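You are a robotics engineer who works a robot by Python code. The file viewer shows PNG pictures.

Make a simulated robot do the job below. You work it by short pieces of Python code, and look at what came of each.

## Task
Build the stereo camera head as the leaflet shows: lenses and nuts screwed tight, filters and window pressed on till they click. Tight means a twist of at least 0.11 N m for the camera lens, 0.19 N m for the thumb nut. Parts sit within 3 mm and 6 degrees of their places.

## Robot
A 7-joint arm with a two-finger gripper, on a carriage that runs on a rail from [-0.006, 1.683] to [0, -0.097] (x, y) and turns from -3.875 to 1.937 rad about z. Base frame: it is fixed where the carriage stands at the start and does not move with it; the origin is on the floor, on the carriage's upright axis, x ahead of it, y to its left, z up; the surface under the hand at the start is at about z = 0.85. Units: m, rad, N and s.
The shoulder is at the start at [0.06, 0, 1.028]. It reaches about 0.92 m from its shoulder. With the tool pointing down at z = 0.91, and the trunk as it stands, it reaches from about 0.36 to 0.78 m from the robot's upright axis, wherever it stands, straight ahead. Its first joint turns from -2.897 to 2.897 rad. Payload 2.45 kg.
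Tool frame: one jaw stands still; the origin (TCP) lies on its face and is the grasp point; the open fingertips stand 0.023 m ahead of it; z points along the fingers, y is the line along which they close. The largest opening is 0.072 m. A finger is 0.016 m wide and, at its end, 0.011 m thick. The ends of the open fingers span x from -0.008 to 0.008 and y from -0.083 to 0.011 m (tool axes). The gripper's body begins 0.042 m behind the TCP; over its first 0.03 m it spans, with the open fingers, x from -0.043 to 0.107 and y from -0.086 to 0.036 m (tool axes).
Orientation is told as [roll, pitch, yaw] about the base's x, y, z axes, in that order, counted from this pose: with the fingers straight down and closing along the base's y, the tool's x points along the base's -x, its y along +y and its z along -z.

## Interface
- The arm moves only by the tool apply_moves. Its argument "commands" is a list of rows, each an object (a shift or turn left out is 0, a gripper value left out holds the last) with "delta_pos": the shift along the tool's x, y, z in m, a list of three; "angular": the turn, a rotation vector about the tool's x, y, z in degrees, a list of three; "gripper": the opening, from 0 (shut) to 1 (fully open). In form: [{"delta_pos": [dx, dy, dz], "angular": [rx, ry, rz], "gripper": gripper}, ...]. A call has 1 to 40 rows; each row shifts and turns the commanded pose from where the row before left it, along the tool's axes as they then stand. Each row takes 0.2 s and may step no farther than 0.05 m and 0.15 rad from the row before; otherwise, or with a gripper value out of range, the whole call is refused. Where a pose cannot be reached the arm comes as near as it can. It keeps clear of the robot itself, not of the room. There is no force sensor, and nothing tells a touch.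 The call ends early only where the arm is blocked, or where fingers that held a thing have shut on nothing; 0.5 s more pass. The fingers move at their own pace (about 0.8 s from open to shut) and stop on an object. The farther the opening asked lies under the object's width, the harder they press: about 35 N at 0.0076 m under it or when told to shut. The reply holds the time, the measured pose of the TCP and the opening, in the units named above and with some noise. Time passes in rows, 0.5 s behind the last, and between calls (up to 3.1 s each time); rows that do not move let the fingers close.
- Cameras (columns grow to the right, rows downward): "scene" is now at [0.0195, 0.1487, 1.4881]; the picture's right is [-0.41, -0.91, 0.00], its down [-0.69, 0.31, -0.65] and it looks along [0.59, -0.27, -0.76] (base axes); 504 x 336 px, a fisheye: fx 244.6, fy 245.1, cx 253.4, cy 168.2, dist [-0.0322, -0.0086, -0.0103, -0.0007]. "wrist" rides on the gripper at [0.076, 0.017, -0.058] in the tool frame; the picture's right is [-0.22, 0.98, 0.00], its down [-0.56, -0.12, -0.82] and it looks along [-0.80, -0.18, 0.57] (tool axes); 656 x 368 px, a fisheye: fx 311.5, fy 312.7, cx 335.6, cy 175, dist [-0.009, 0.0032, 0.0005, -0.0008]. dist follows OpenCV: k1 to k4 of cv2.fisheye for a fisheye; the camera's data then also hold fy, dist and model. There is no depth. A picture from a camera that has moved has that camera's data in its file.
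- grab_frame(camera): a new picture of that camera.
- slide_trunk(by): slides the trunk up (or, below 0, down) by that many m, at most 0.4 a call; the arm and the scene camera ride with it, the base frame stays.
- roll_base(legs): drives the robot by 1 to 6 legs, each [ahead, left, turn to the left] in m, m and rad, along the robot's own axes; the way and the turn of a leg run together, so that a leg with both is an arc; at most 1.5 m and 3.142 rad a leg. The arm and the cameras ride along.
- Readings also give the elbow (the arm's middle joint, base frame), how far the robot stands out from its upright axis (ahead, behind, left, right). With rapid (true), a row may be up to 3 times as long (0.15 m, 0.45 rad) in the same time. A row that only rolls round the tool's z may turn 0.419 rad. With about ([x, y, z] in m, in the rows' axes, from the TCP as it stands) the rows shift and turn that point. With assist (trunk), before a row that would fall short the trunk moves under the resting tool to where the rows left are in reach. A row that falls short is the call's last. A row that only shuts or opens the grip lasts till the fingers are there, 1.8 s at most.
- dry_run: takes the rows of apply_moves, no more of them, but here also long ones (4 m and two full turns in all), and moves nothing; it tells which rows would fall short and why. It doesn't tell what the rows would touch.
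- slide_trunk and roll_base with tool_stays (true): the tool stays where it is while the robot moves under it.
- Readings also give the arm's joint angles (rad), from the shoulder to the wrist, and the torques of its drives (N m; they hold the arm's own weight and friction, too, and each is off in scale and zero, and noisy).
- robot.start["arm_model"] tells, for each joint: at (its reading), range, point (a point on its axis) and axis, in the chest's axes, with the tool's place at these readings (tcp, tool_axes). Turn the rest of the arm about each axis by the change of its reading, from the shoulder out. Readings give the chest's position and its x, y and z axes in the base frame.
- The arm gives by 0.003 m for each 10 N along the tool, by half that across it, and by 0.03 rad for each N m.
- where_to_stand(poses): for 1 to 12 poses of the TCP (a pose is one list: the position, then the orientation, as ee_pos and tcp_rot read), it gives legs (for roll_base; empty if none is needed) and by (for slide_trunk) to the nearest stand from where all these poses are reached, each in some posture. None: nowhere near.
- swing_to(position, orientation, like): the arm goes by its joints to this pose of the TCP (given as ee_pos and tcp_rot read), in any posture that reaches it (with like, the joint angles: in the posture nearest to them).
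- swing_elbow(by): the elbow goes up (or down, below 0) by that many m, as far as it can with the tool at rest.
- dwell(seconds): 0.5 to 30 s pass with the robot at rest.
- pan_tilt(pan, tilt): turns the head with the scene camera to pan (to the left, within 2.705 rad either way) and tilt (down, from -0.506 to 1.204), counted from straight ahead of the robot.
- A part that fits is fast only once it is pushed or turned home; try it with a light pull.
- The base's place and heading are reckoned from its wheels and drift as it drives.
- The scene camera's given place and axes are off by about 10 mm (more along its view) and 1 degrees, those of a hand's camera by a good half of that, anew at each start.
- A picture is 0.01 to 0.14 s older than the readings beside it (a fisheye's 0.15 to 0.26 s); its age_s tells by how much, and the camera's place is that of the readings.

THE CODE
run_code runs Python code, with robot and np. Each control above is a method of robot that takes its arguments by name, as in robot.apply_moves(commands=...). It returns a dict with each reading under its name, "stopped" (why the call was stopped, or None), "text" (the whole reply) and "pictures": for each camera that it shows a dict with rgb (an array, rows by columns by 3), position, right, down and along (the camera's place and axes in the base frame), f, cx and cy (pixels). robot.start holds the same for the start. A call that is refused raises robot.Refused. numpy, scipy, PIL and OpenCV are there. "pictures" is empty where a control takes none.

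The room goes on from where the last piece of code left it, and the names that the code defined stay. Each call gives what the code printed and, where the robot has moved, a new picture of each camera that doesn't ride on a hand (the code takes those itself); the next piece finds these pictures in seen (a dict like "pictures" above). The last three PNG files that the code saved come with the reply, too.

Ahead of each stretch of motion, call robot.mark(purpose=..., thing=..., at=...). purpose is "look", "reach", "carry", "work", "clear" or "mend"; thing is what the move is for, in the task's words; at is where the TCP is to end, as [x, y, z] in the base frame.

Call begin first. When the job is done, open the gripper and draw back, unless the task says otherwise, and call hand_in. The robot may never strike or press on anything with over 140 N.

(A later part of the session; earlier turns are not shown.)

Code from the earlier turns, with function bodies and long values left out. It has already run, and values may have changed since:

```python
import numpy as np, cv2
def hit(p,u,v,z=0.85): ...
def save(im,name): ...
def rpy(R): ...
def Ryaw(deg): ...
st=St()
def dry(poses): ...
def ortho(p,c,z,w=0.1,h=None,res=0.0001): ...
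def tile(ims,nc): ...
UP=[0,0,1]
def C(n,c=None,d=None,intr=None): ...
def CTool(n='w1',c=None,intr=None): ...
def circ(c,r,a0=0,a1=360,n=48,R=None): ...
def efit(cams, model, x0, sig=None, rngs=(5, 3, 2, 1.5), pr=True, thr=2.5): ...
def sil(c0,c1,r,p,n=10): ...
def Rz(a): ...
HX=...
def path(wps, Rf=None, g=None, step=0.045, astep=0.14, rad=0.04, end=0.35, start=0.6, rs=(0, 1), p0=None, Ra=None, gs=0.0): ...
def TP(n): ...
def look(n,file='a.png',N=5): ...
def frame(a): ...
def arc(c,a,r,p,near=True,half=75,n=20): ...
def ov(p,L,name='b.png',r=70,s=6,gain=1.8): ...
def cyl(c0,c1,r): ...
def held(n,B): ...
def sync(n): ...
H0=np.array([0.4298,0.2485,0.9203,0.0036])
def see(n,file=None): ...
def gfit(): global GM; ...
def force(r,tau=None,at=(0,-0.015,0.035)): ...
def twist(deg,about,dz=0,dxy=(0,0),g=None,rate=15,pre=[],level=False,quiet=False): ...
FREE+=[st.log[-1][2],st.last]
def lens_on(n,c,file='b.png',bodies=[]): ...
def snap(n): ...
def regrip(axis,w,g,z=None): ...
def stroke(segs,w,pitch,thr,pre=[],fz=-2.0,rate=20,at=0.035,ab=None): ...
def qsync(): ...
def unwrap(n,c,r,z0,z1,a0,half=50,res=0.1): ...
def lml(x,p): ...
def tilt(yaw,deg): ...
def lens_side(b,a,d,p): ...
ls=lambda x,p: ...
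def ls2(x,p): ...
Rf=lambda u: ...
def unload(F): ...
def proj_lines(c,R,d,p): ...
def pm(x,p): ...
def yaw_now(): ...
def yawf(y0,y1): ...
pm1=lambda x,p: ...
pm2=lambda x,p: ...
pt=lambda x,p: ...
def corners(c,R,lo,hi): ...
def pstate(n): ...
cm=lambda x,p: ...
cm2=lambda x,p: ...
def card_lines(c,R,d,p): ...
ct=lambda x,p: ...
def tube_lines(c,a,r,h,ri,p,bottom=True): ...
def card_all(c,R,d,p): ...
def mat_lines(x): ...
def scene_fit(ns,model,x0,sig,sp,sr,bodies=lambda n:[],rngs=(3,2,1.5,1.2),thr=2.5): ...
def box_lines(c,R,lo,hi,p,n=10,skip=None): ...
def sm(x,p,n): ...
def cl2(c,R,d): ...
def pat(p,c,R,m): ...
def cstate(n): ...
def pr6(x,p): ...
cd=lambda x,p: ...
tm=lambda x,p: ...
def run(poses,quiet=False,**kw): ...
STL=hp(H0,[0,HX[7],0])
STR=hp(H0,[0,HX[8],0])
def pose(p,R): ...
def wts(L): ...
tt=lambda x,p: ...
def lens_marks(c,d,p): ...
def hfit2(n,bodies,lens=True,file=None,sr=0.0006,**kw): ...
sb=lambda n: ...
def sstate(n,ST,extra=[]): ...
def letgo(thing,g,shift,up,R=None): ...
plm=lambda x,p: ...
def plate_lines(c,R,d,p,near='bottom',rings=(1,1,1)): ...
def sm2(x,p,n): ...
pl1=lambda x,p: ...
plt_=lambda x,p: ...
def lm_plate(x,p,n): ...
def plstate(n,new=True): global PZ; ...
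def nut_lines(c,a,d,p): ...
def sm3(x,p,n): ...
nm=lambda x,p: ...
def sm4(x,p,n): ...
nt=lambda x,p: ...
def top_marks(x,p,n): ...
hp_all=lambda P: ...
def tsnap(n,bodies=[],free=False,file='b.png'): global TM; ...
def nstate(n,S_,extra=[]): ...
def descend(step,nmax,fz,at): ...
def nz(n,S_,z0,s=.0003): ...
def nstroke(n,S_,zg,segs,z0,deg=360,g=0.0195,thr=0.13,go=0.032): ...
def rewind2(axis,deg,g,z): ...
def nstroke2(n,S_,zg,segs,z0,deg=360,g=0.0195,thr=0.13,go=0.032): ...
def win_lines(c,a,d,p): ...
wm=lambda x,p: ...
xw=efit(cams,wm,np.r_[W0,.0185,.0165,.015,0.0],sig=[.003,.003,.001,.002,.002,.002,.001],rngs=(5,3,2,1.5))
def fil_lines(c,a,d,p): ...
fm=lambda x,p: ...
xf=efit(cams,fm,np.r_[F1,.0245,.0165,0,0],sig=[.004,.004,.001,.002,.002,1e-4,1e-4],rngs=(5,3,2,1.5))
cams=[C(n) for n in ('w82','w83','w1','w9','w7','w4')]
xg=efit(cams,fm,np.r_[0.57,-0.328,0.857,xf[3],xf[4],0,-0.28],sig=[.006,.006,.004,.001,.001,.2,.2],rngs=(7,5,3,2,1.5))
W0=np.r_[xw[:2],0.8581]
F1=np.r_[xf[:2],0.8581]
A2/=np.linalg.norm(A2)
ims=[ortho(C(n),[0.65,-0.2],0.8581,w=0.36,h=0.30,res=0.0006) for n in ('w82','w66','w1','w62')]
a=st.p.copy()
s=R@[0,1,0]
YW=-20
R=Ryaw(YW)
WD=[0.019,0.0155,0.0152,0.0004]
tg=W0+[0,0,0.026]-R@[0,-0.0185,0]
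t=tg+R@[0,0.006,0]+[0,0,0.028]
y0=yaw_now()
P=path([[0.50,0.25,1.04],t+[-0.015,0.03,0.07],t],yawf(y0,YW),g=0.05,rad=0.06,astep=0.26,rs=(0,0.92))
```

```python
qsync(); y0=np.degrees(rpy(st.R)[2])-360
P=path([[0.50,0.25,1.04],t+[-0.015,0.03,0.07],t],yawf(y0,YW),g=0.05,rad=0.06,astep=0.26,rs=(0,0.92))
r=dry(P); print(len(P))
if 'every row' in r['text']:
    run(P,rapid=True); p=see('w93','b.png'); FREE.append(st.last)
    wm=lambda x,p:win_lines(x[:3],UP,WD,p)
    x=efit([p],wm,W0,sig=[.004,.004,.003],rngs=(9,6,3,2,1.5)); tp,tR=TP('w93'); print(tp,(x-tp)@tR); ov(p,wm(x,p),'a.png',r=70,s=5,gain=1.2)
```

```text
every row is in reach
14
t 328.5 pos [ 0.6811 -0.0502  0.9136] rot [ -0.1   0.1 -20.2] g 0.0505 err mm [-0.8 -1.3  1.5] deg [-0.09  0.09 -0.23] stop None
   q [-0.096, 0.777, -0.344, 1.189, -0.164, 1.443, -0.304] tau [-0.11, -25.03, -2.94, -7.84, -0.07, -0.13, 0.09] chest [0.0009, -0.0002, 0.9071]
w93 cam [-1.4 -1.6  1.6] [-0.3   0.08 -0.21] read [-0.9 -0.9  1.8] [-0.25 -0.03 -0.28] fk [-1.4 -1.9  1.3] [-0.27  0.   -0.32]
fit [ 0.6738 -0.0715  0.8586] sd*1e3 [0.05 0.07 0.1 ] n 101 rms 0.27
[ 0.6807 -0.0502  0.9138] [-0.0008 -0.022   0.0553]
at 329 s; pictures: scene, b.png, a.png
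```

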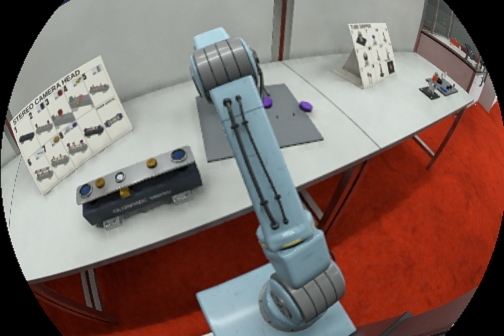

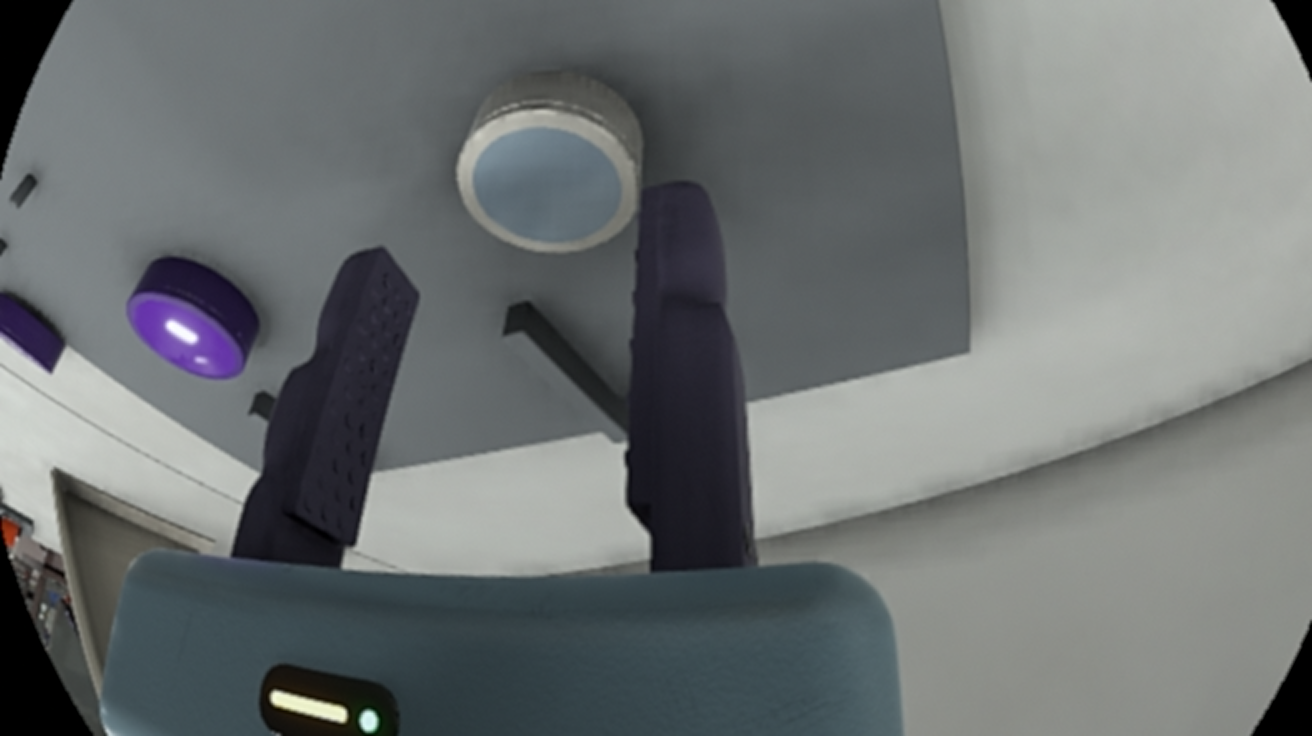

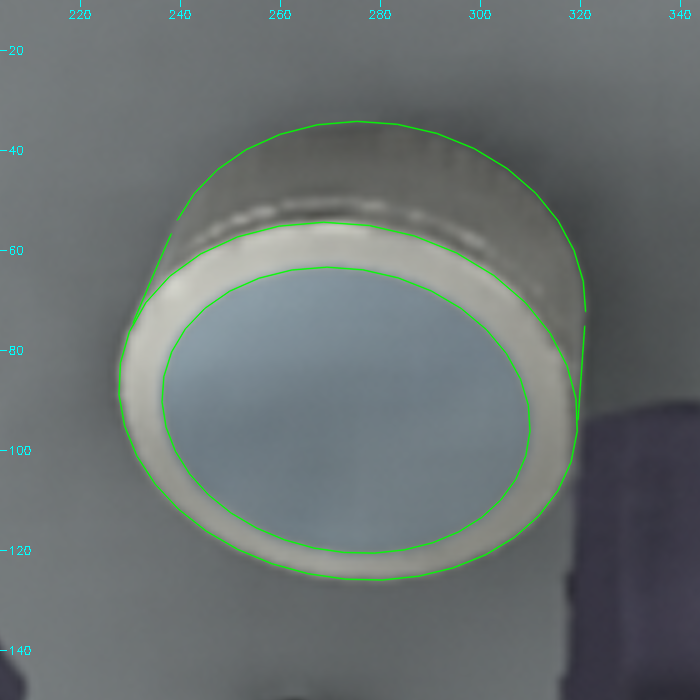

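```python
W0=x.copy(); sync('w93'); R=Ryaw(YW)
t=np.r_[W0[:2],0.8583+0.026]-R@[0,-0.023,0]; a=st.p.copy(); t1=t-0.2*(t-a)*[1,1,0]
run([(t1+[0,0,0.015],R,None),(t1+[0,0,0.004],R,None),(t1,R,None)])
p=see('w94','b.png'); x=efit([p],wm,W0,sig=[.004,.004,.003],rngs=(9,6,3,2,1.5)); tp,tR=TP('w94'); print(tp,(x-tp)@tR); ov(p,wm(x,p),'a.png',r=70,s=5,gain=1.2); print(force(st.last,st.tau))
```

```text
t 330.1 pos [ 0.6803 -0.0476  0.8842] rot [  0.1  -0.1 -20. ] g 0.0505 err mm [-1.1  2.3 -0.1] deg [ 0.09 -0.09  0.  ] stop None
   q [-0.11, 0.805, -0.361, 1.227, -0.103, 1.367, -0.302] tau [0.22, -25.1, -2.39, -7.73, -0.2, -0.05, 0.02] chest [0.0008, 0.0006, 0.9058]
w94 cam [0.7 0.3 0.1] [-0.05  0.06  0.03] read [-1.1  2.2  0. ] [ 0.09 -0.09  0.  ] fk [ 0.3  2.1 -0.9] [ 0.1  -0.07 -0.01]
fit [ 0.673  -0.0715  0.859 ] sd*1e3 [0.05 0.06 0.07] n 92 rms 0.3
[ 0.6814 -0.0488  0.8843] [ 0.0001 -0.0242  0.0253]
[-0.15 -0.02 -0.19 -0.02]
at 331 s; pictures: scene, b.png, a.png
```

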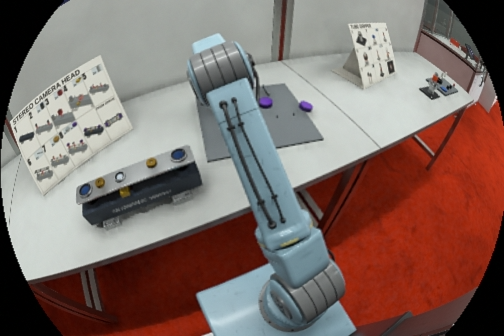

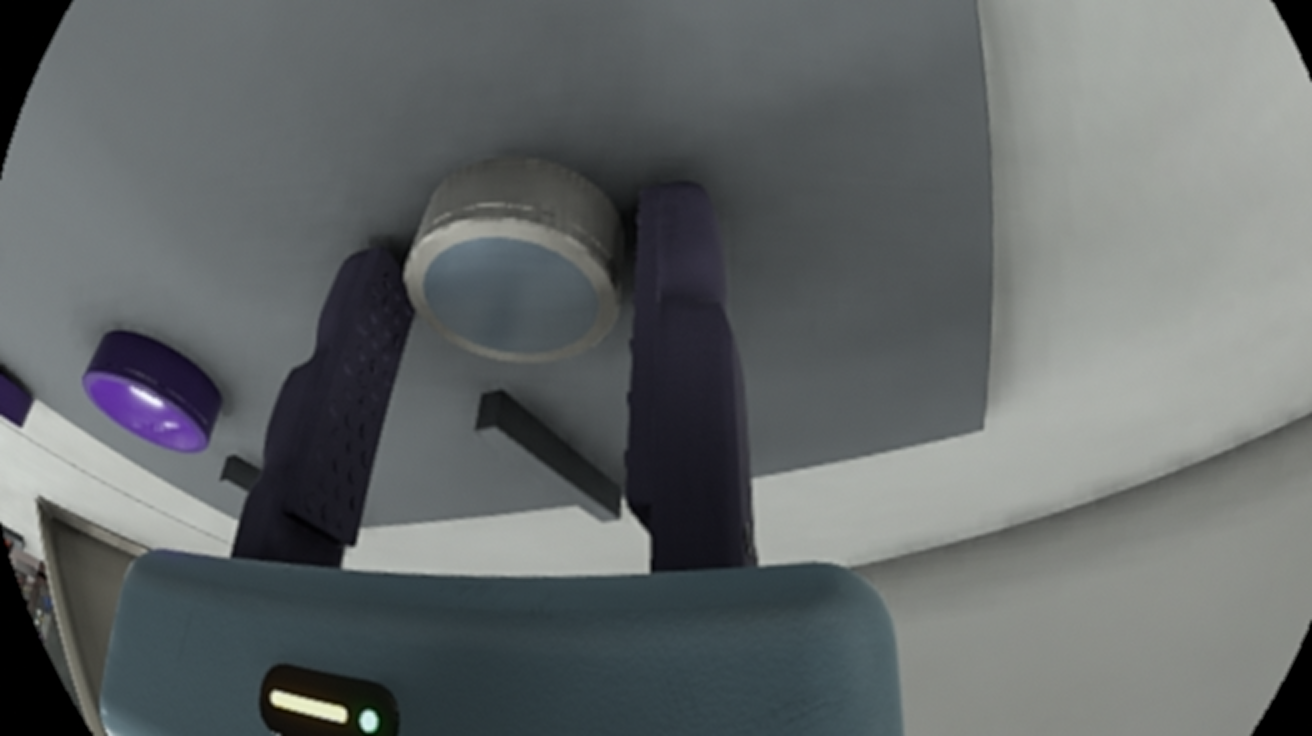

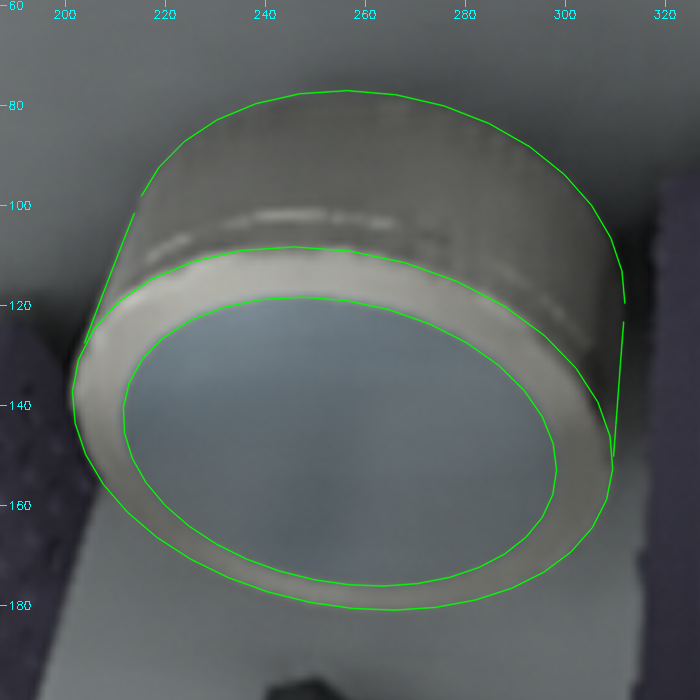

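```python
sync('w94'); t=st.p+R@[0,-0.0048,-0.0012]
run([(t,R,0.044),(t,R,0.0)])
p=see('w95','b.png'); tp,tR=TP('w95'); pc=CTool('w95')
wt=lambda x,p:win_lines(x[:3],[x[3],x[4],-1],WD,p)
Z=efit([pc],wt,np.r_[0,-0.019,0.0265,0,0],sig=[.003,.003,.003,.003,.003],rngs=(6,4,3,2,1.5)); print(np.degrees(Z[3:]),held('w95',Z[:3])); ov(pc,wt(Z,pc),'a.png',r=70,s=5,gain=1.2)
Z2=efit([pc],wt,Z,sig=[.003,.003,.003,.05,.05],rngs=(3,2,1.5)); print(np.degrees(Z2[3:]))
print(force(st.last,st.tau))
```

```text
t 331.2 pos [ 0.6799 -0.0525  0.8844] rot [  0.1  -0.1 -20. ] g 0.0363 err mm [ 0.2  0.9 -1.1] deg [ 0.07 -0.15  0.  ] stop None
   q [-0.103, 0.801, -0.36, 1.232, -0.103, 1.365, -0.307] tau [-0.25, -25.1, -2.94, -7.48, -0.03, -0.09, 0.07] chest [0.0007, 0.0007, 0.9059]
w95 cam [ 1.2 -0.  -0.7] [-0.05 -0.12  0.07] read [ 0.2  0.9 -1.1] [ 0.07 -0.15  0.  ] fk [ 0.6  0.8 -1.1] [ 0.11 -0.1  -0.03]
fit [ 0.0003 -0.0183  0.0264  0.0013  0.0033] sd*1e3 [0.14 0.11 0.13 1.92 2.29] n 60 rms 0.28
[0.0767 0.188 ] [ 0.674  -0.0701  0.8583]
fit [ 0.     -0.0186  0.0267  0.0045  0.0122] sd*1e3 [0.13 0.11 0.12 2.25 3.35] n 61 rms 0.27
[0.2575 0.6986]
[ 0.01  0.11 -0.56  0.03]
at 332 s; pictures: scene, b.png, a.png
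```

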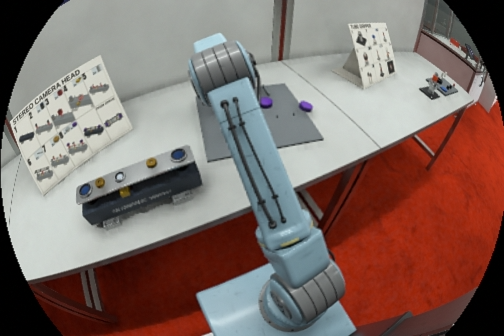

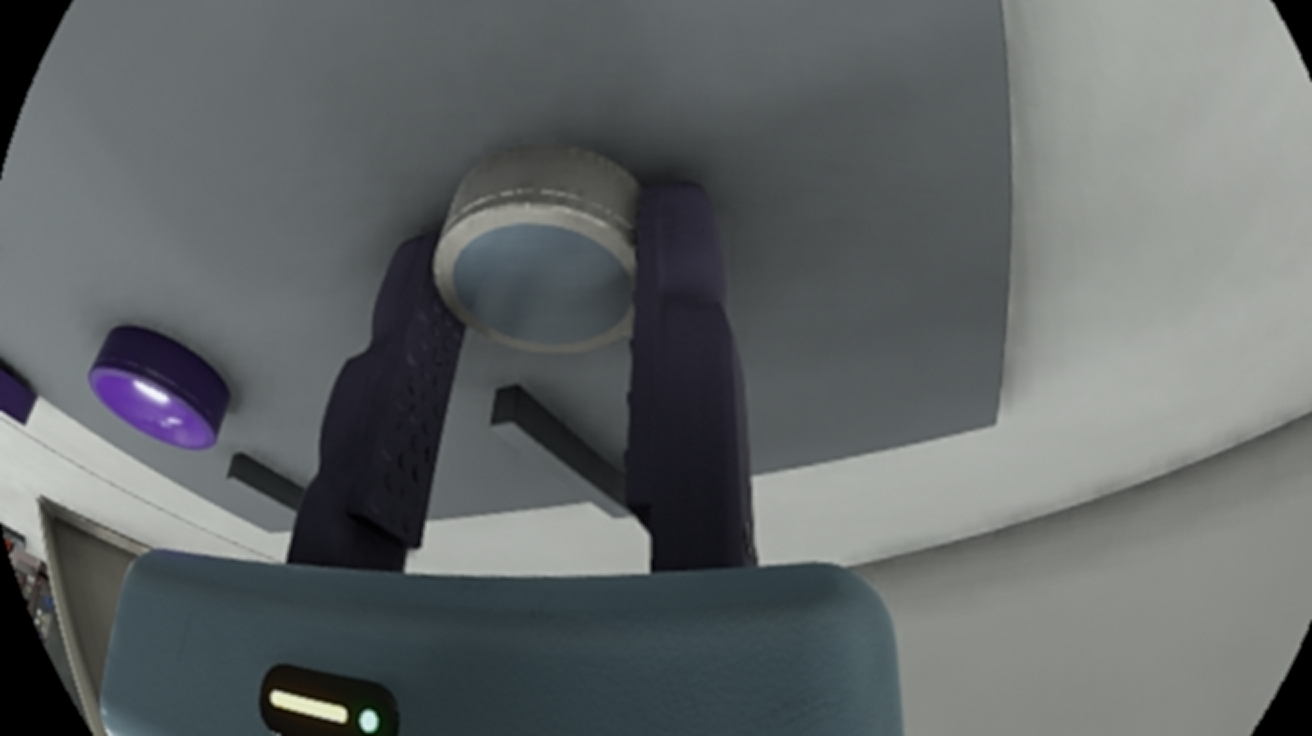

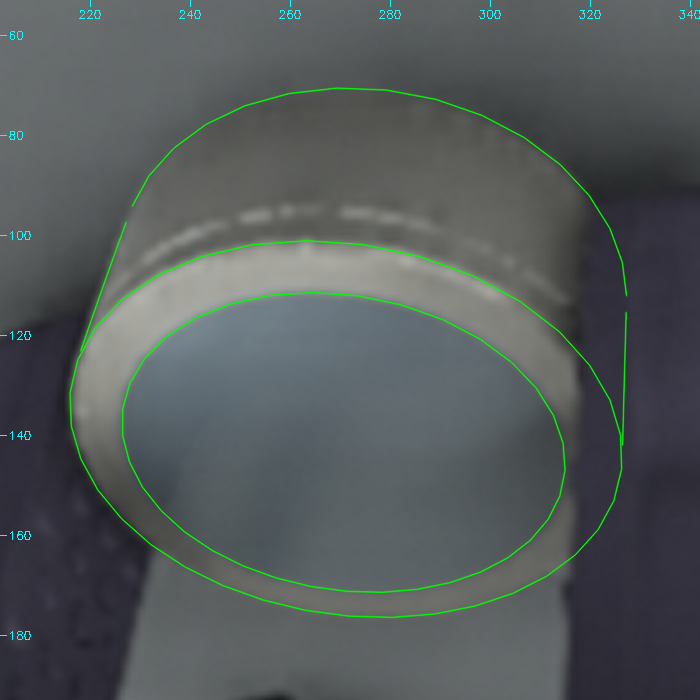

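```python
CH=np.array([0.0002,-0.0184,0.0265]); sync('w95')
def ring(y): return np.r_[H0[:2]+[0.00044,-0.0001],0.9554]+Rz(H0[3]+0.0015)@[0,y,0]
RC,RL,RR_=ring(0.025),ring(HX[5]),ring(-HX[5]); print(RC,RL,RR_)
def capbody(c,r,h=0.016): return np.vstack([circ(c,r+0.001,n=24),circ(c-[0,0,h],r+0.001,n=24)])
CB=capbody(CH,0.019); cmodel=wt
def cstate(n,RG,dwell=True,sy=True):
    p=see(n) if dwell else look(n)
    tsnap(n,[held(n,CB)]+[cyl(np.r_[S_[:2],0.9554],0.013,0.015) if False else np.vstack([circ(np.r_[S_[:2],z],0.013,n=16) for z in (0.959,0.9695)]) for S_ in (STL,STR)]+CAPS); pc=CTool(n)
    Z=efit([pc],cmodel,np.r_[CH,CA],sig=[.001,.0003,.002,.03,.01],rngs=(5,3,2,1.5),pr=False)
    d=RG-held(n,CH); print('ring-cap',(1000*d).round(2),'by fit',(1000*(RG-held(n,Z[:3]))).round(2),'in hand',((Z[:3]-CH)*1000).round(1),np.degrees(Z[3:]).round(1),'F',force(st.last,st.tau,at=CH))
    ov(pc,cmodel(Z,pc),'a.png',r=90,s=4,gain=1.4); cstate.Z=Z
    if sy: sync(n)
    return d
CAPS=[]; CA=np.zeros(2)
R=Ryaw(YW); tg=RC-R@CH; t=tg+[0,0,0.0155]
robot.mark(purpose='carry',thing='window',at=[float(v) for v in tg])
a=st.p.copy()
P=path([a+[-0.003,0.003,0.06],t+[0.05,-0.07,0.032],t+[0,0,0.028],t],R,rad=0.05)
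r=dry(P); print(len(P))
if 'every row' in r['text']:
    run(P); d=cstate('w96',RC); FREE.append(st.last)
```

```text
[0.4301 0.2728 0.9554] [0.4296 0.3731 0.9554] [0.431  0.1226 0.9554]
every row is in reach
13
t 334.9 pos [0.4352 0.2881 1.0003] rot [  0.1  -0.1 -20. ] g 0.0363 err mm [-1.4 -1.9  2.9] deg [ 0.09 -0.09  0.  ] stop None
   q [-0.899, 0.328, -0.319, 1.686, -0.269, 1.351, 0.515] tau [0.57, -15.95, -1.31, -8.37, -0.03, -0.03, -0.02] chest [-0.0, 0.0003, 0.9072]
w96 cam [ 0.6 -2.7  2.1] [ 0.01 -0.07  0.28] read [-1.  -2.   2.8] [ 0.09 -0.09  0.  ] fk [-1.5 -1.6  1.6] [ 0.08 -0.02  0.14]
   w96 [-0.09 -0.01  0.1 ] [ 0.01 -0.01 -0.03] med 0.21 142 [ 0.5538 -0.1014  0.1304  0.8577]
ring-cap [  0.05   2.44 -17.94] by fit [ -0.22   2.5  -17.7 ] in hand [-0.3  0.   0.2] [0.4 0.1] F [ 0.01  0.14 -0.28 -0.06]
at 335 s; pictures: scene, b.png, a.png
```

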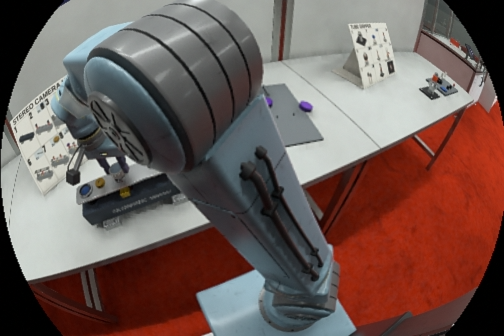

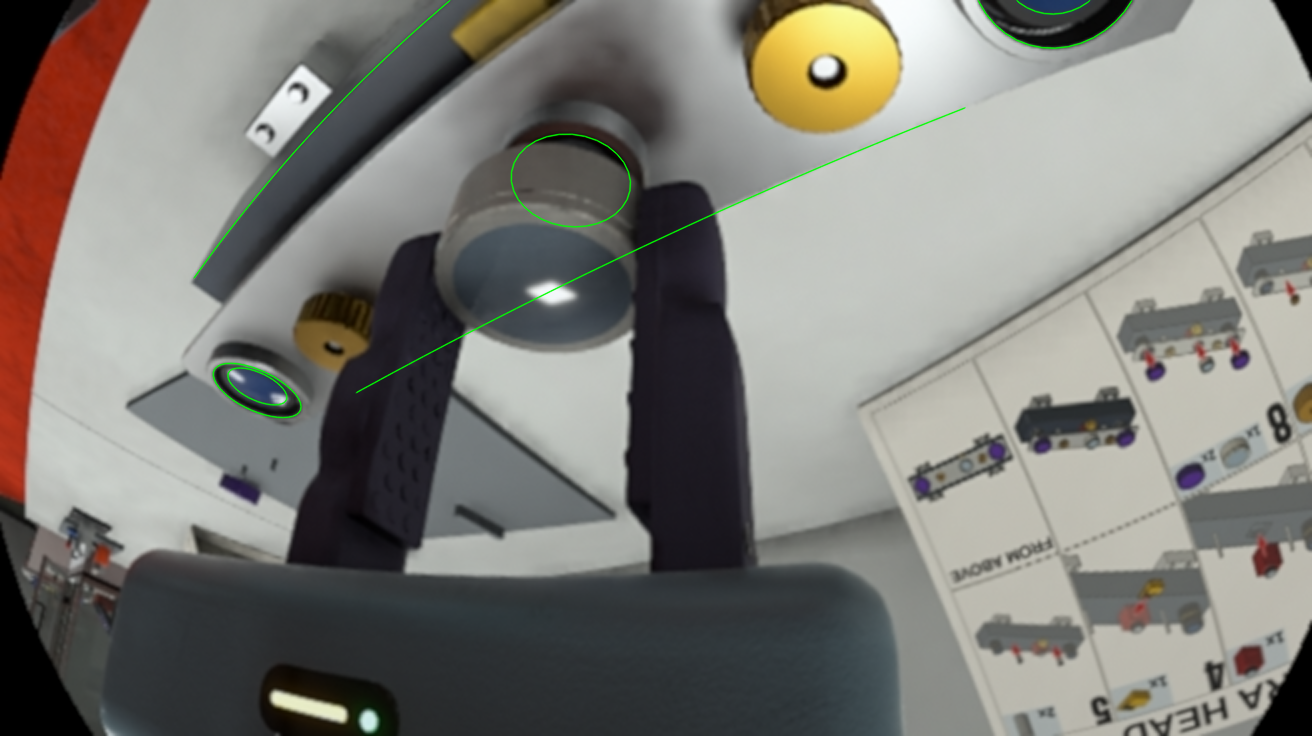

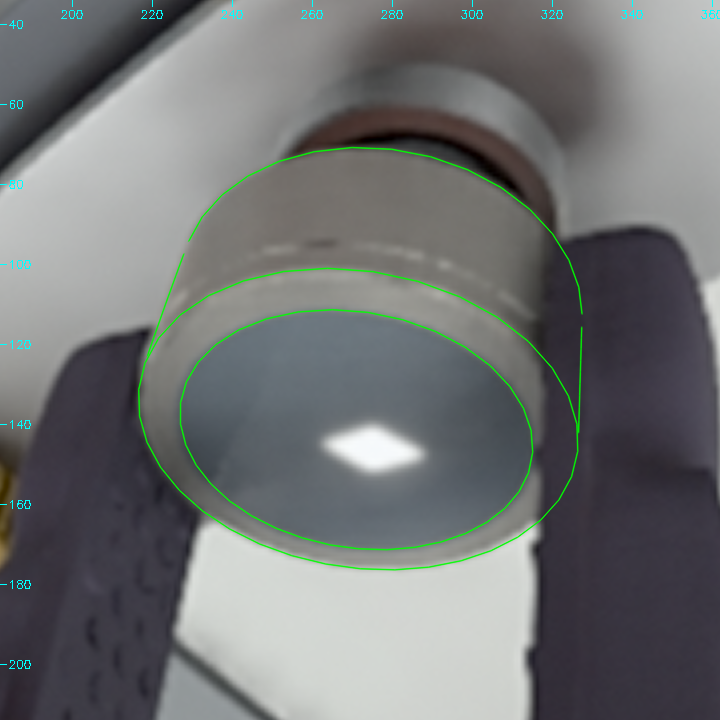

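```python
run([(st.p+np.r_[d[:2]*0.8,d[2]+0.0095],R,None)],quiet=True); d=cstate('w97',RC)
```

```text
w97 cam [-0.   0.1 -0.2] [ 0.02 -0.04  0.15] read [-1.7  1.7 -0.5] [ 0.09 -0.09  0.  ] fk [-1.4  1.7 -1.3] [ 0.01 -0.06  0.17]
   w97 [0.42 0.08 0.06] [-0.04 -0.03  0.  ] med 0.2 158 [ 0.5699 -0.2422  0.1288  0.8254]
ring-cap [ 0.3  -0.37 -9.25] by fit [-0.09 -0.21 -8.97] in hand [-0.4 -0.   0.3] [0.6 0.1] F [-0.14 -0.08  0.44 -0.04]
at 337 s; pictures: scene, b.png, a.png
```

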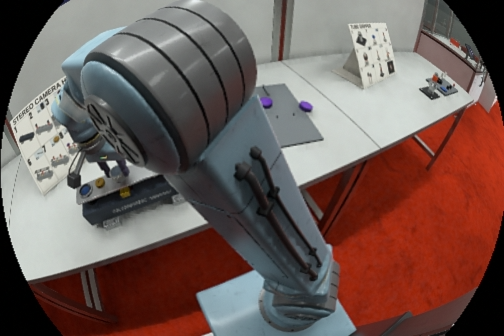

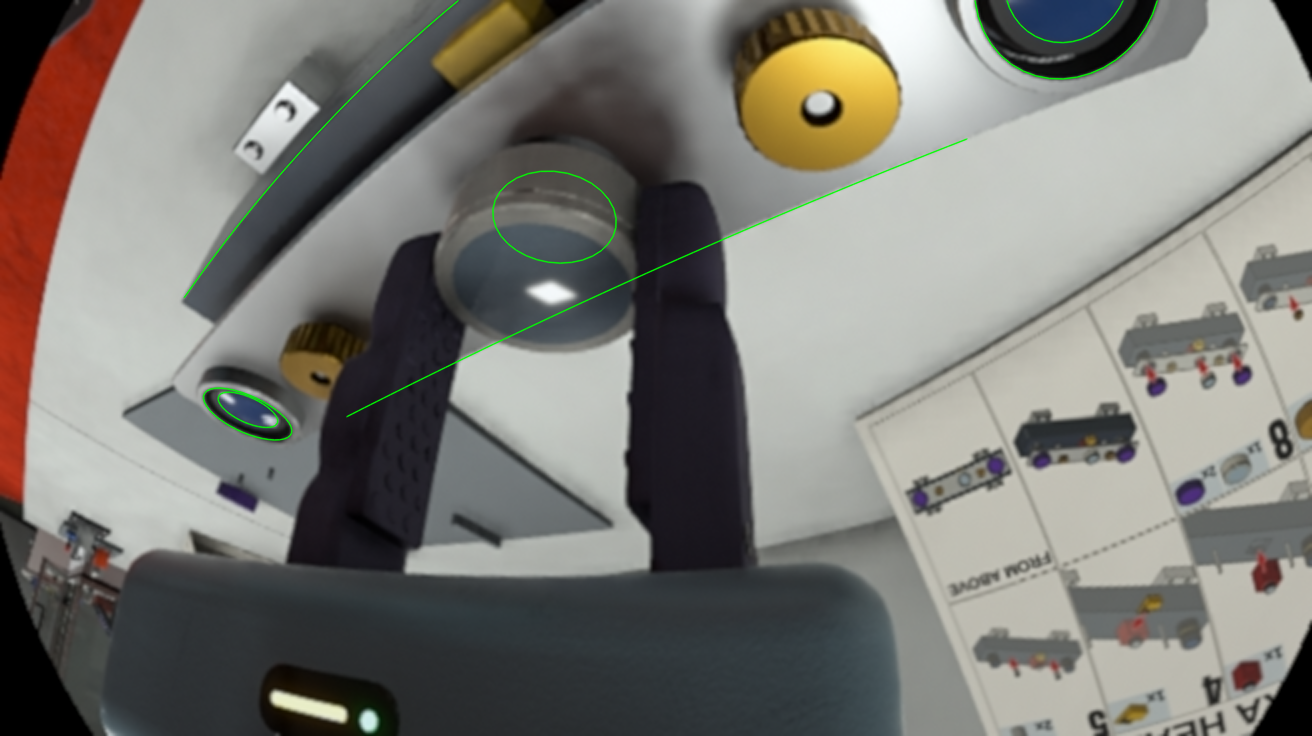

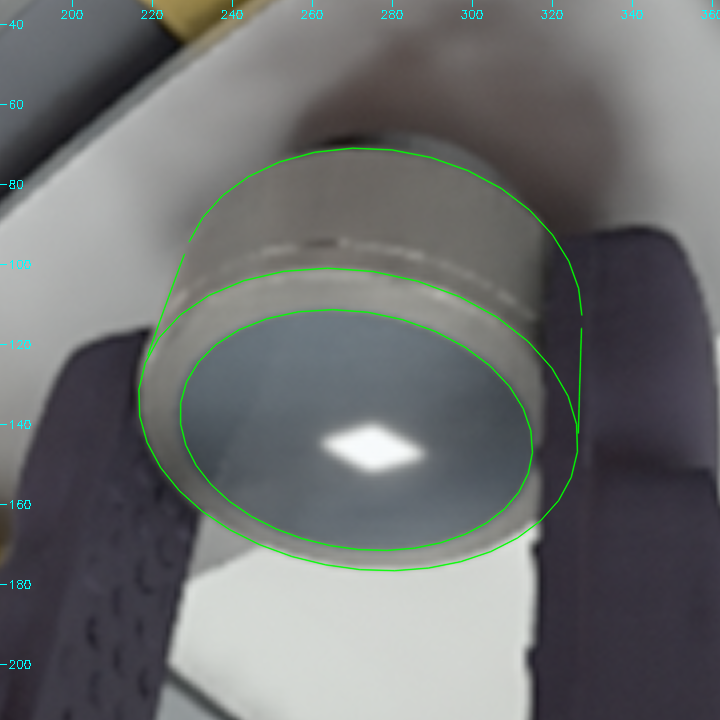

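```python
COVER='rlC'
descend(0.0038,3,-3.0,CH); d=cstate('w98',RC,sy=False); print(st.p,TP('w98')[0])
```

```text
[0.4349, 0.2907, 0.9875] 0.1 [-0.34 -0.19  0.8  -0.06]
[0.4353, 0.2907, 0.9835] -0.1 [-0.62 -0.76 -2.33 -0.05]
[0.4353, 0.2909, 0.9832] 3.4 [ 0.91  1.13 -9.92  0.  ]
w98 cam [-0.3  0.2  3.5] [-0.17  0.07 -0.04] read [-1.   0.5  3.4] [-0.17 -0.03 -0.15] fk [-0.7  0.7  2.4] [-0.17  0.06 -0.08]
   w98 [ 0.84 -0.17 -0.2 ] [-0.08 -0.05  0.02] med 0.2 164 [ 0.5699 -0.2345  0.1133  1.0347]
ring-cap [-0.06 -0.49 -1.19] by fit [-0.5  -0.21 -0.84] in hand [-0.5 -0.1  0.4] [0.6 0.3] F [ 0.7   1.08 -9.51 -0.  ]
[0.4364 0.2905 0.9798] [0.4366 0.2907 0.983 ]
at 338 s; pictures: scene, b.png, a.png
```

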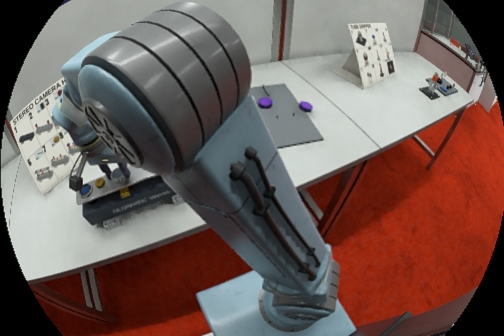

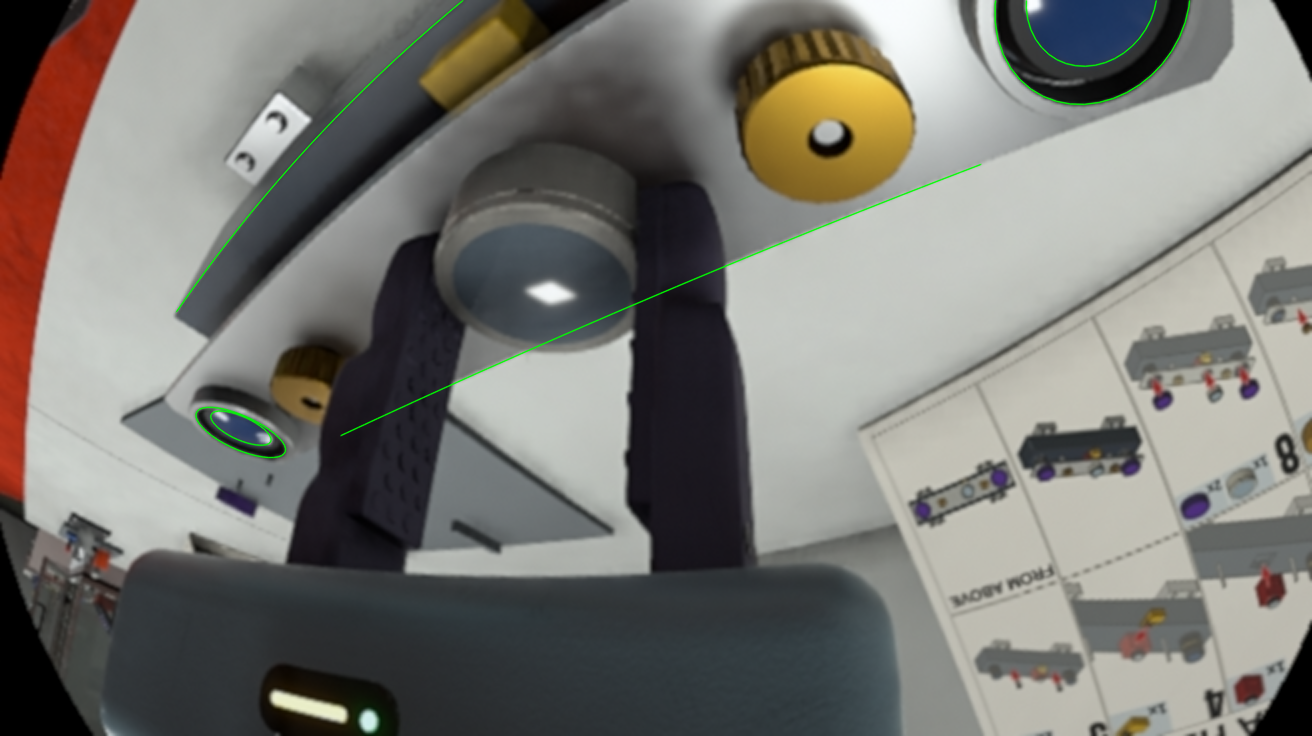

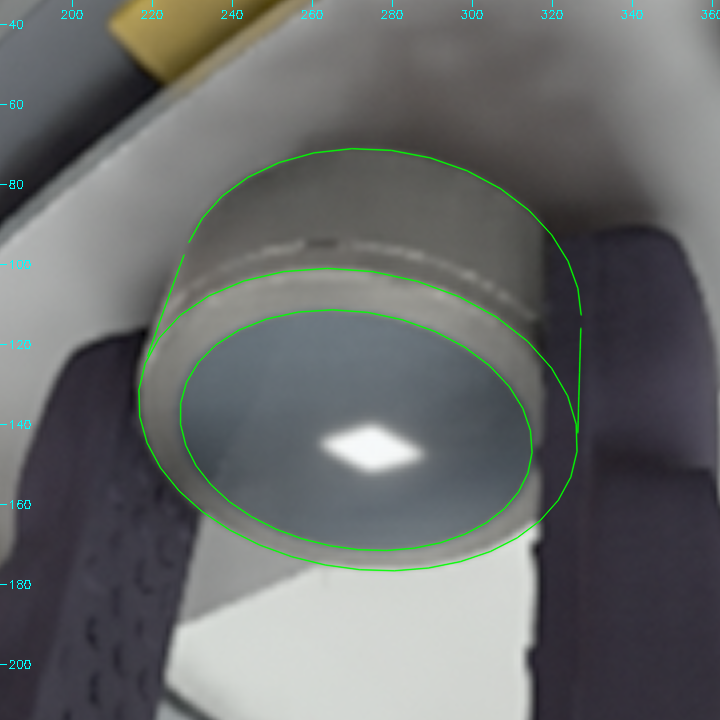

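```python
robot.mark(purpose='work',thing='window',at=[float(v) for v in tg])
descend(0.0045,1,-60,CH); d=cstate('w99',RC,sy=False); print(st.p,TP('w99')[0])
```

```text
[0.4358, 0.2901, 0.982] 6.7 [  1.74   1.94 -18.42   0.06]
w99 cam [ 0.7 -1.1  6.1] [-0.26  0.35  0.01] read [-0.5 -0.3  6.6] [-0.18  0.28 -0.09] fk [-0.3 -0.7  6.6] [-0.24  0.35 -0.18]
   w99 [0.31 0.54 0.38] [-0.06 -0.05  0.  ] med 0.2 167 [ 0.557  -0.2242  0.0915  0.9663]
ring-cap [-0.14 -0.03 -0.18] by fit [-0.63  0.27  0.12] in hand [-0.6 -0.1  0.3] [ 0.7 -0. ] F [  1.29   1.58 -18.04   0.04]
[0.4363 0.2904 0.9753] [0.4368 0.2902 0.982 ]
at 339 s; pictures: scene, b.png, a.png
```

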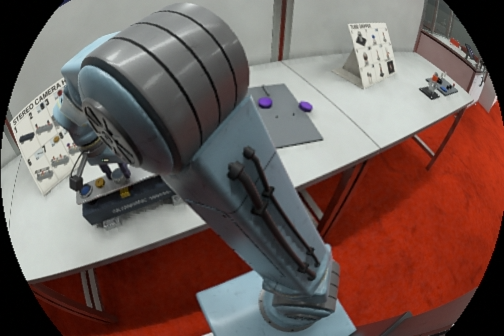

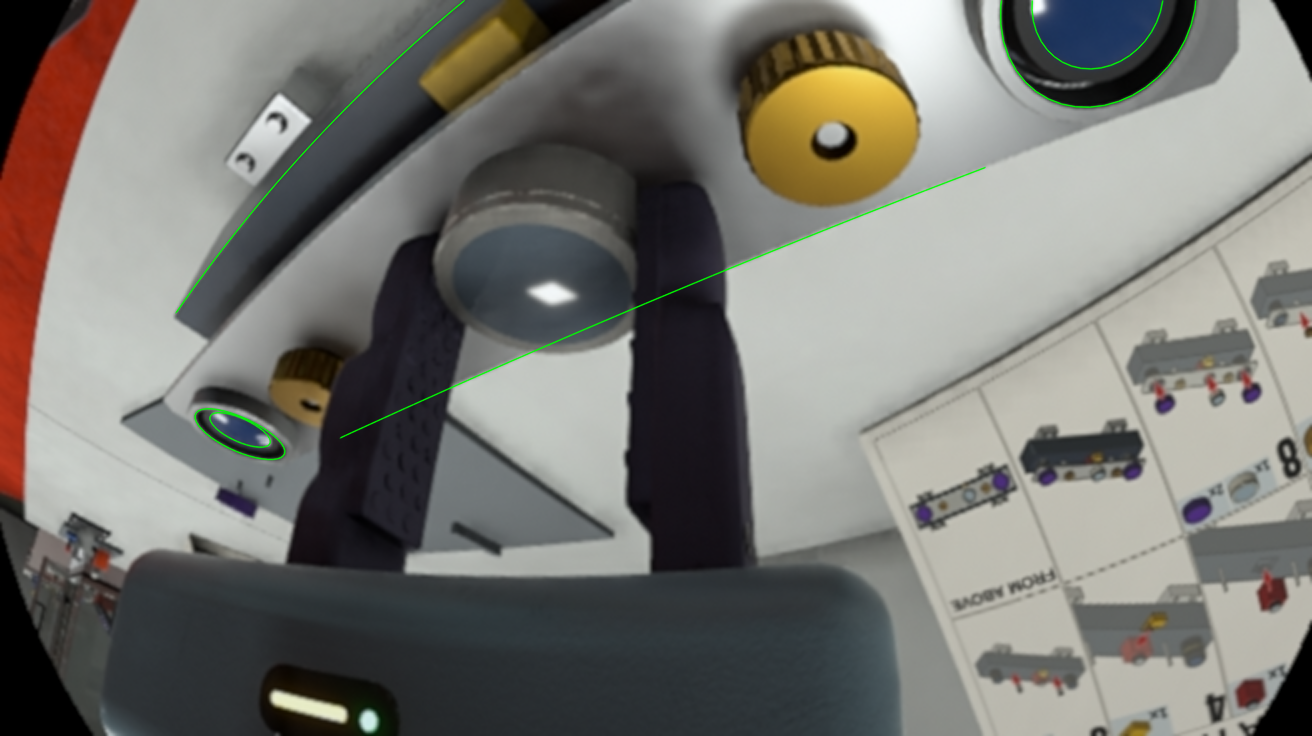

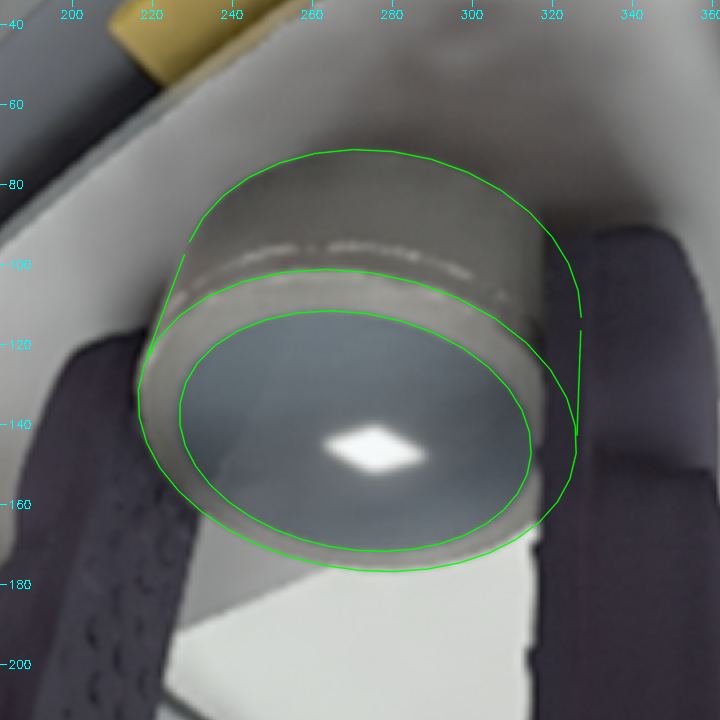

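```python
descend(0.004,1,-60,CH); d=cstate('w100',RC,sy=False); tz=TP('w100')[0]; print(st.p,tz)
F=force(st.last,st.tau,at=CH)
run([(st.p+np.r_[-F[:2]*0.00005,0]*1+[0,0,tz[2]+0.0012-st.p[2]],R,None)],quiet=True); d=cstate('w101',RC,sy=False); print(st.p,TP('w101')[0])
```

```text
[0.4358, 0.2901, 0.9819] 10.6 [  1.72  -1.34 -26.38   0.05]
w100 cam [ 0.7 -0.9 10.1] [-0.23  0.35  0.01] read [-0.4 -0.2 10.6] [-0.14  0.39 -0.09] fk [-1.2  0.5 10.5] [-0.12  0.44 -0.13]
   w100 [0.35 0.52 0.38] [-0.07 -0.05  0.  ] med 0.2 167 [ 0.5435 -0.2138  0.0969  0.8752]
ring-cap [-0.15 -0.02 -0.17] by fit [-0.66  0.3   0.17] in hand [-0.6 -0.1  0.3] [ 0.7 -0.1] F [  1.78  -1.46 -25.71   0.05]
[0.4362 0.2903 0.9713] [0.4368 0.2902 0.982 ]
w101 cam [ 1.3 -0.2 -1.6] [-0.15  0.17  0.02] read [-0.3 -0.4 -1.2] [-0.07  0.15 -0.11] fk [-1.2  1.  -1.8] [0.01 0.16 0.06]
   w101 [0.04 0.13 0.12] [-0.07 -0.05  0.03] med 0.2 166 [ 0.5198 -0.2034  0.1025  0.5857]
ring-cap [-0.19 -0.11 -0.05] by fit [-0.66  0.13  0.14] in hand [-0.5 -0.1  0.2] [ 0.8 -0. ] F [-0.29 -0.4   2.21  0.01]
[0.4361 0.2904 0.9832] [0.4369 0.2902 0.9819]
at 341 s; pictures: scene, b.png, a.png
```

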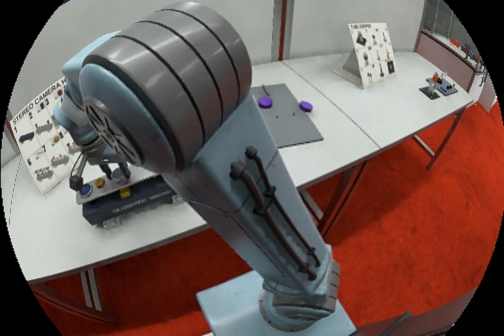

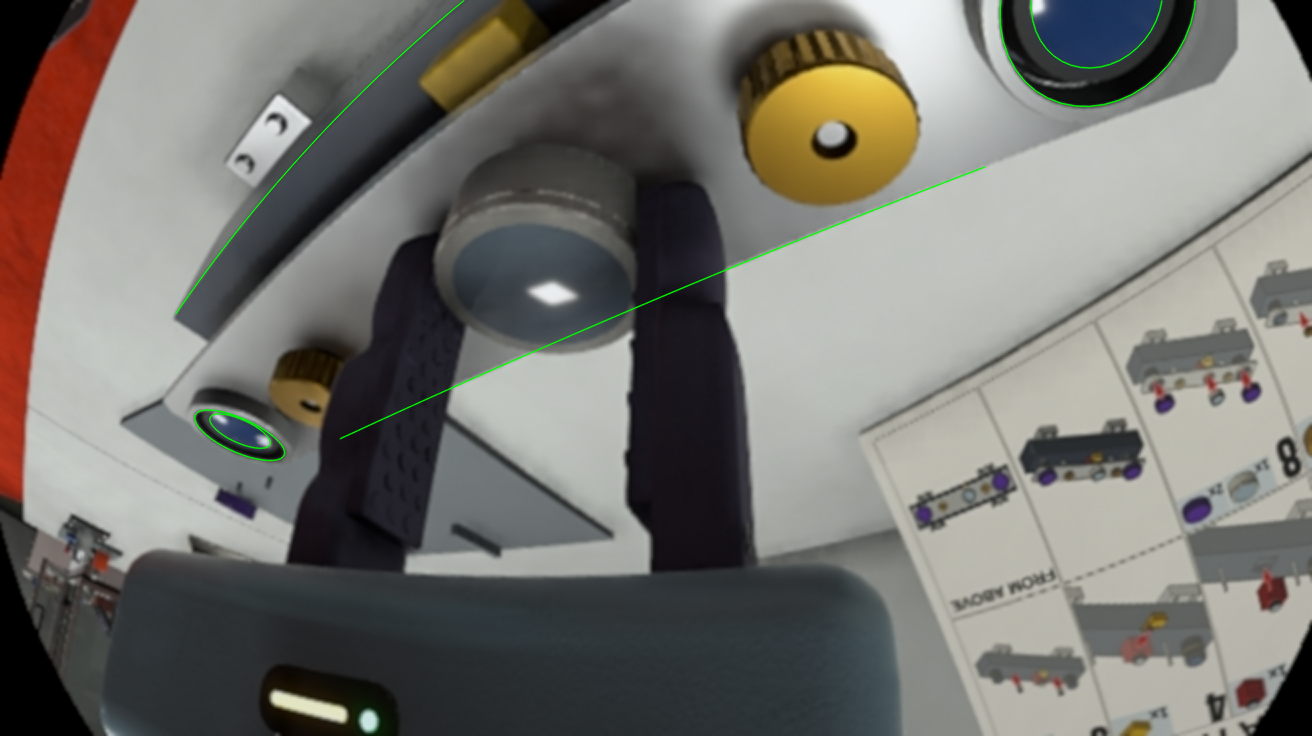

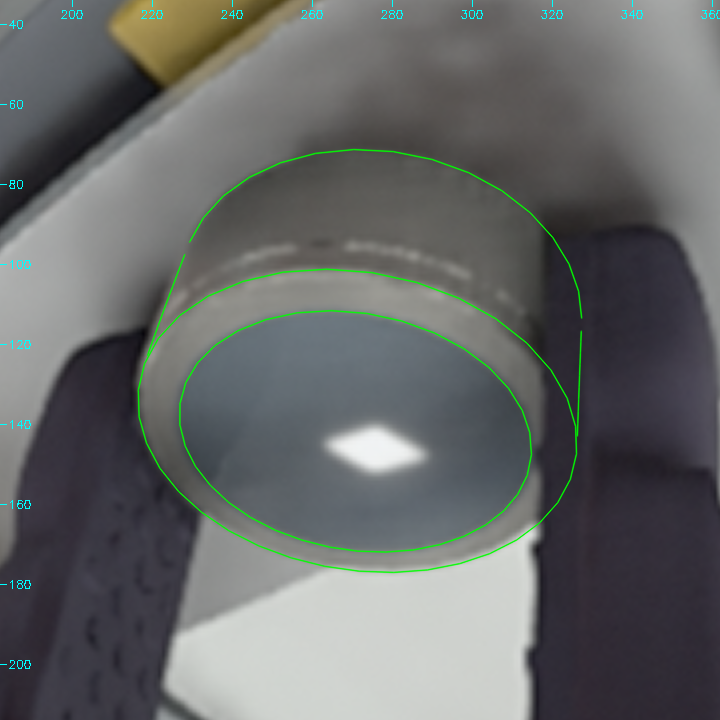

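```python
cams=[C(n) for n in ('w82','w93','w94','w95','w1')]
xf=efit(cams,fm,xf,sig=[.004,.004,.001,.002,.002,1e-4,1e-4],rngs=(5,3,2,1.5)); F1=np.r_[xf[:2],0.8583]
letgo('window',0.046,0.0035,0.028)
YF=0; R=Ryaw(YF); tg=F1+[0,0,0.0265]-R@[0,-0.024,0]; t=tg+R@[0,0.0065,0]+[0,0,0.027]
robot.mark(purpose='reach',thing='filter',at=[float(v) for v in tg])
qsync()
P=path([[0.485,0.22,1.025],t+[-0.012,0.03,0.07],t],yawf(yaw_now(),YF),g=0.062,rad=0.06)
r=dry(P); print(len(P))
if 'every row' in r['text']:
    run(P); p=see('w102','b.png'); FREE.append(st.last)
    x=efit([p],fm,np.r_[F1,xf[3:]],sig=[.004,.004,.0005,.001,.001,1e-4,1e-4],rngs=(9,6,3,2,1.5)); tp,tR=TP('w102'); print(tp,(x[:3]-tp)@tR); ov(p,fm(x,p),'a.png',r=80,s=5,gain=1.2)
```

```text
fit [ 0.641  -0.2169  0.8587  0.0246  0.0152 -0.     -0.    ] sd*1e3 [0.03 0.05 0.05 0.03 0.05 0.1  0.1 ] n 402 rms 0.37
every row is in reach
14
t 346.2 pos [ 0.6384 -0.1831  0.9112] rot [ 0.4 -0.1 -0.1] g 0.062 err mm [-2.6  3.3 -0.6] deg [ 0.4  -0.06 -0.06] stop None
   q [0.127, 0.74, -0.332, 1.269, -0.148, 1.389, -0.867] tau [0.81, -23.47, -2.53, -8.16, -0.22, -0.1, 0.08] chest [-0.001, 0.0007, 0.9086]
w102 cam [-0.2  2.  -2.2] [0.25 0.11 0.05] read [-2.4  3.2 -0.9] [0.4  0.06 0.06] fk [-2.7  3.7 -1.3] [0.38 0.05 0.02]
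fit [ 0.641  -0.2174  0.8583  0.0249  0.0152 -0.      0.    ] sd*1e3 [0.33 0.25 0.49 0.12 0.11 0.1  0.1 ] n 86 rms 0.25
[ 0.6399 -0.1839  0.9101] [-0.0011 -0.0338  0.0516]
at 347 s; pictures: scene, b.png, a.png
```

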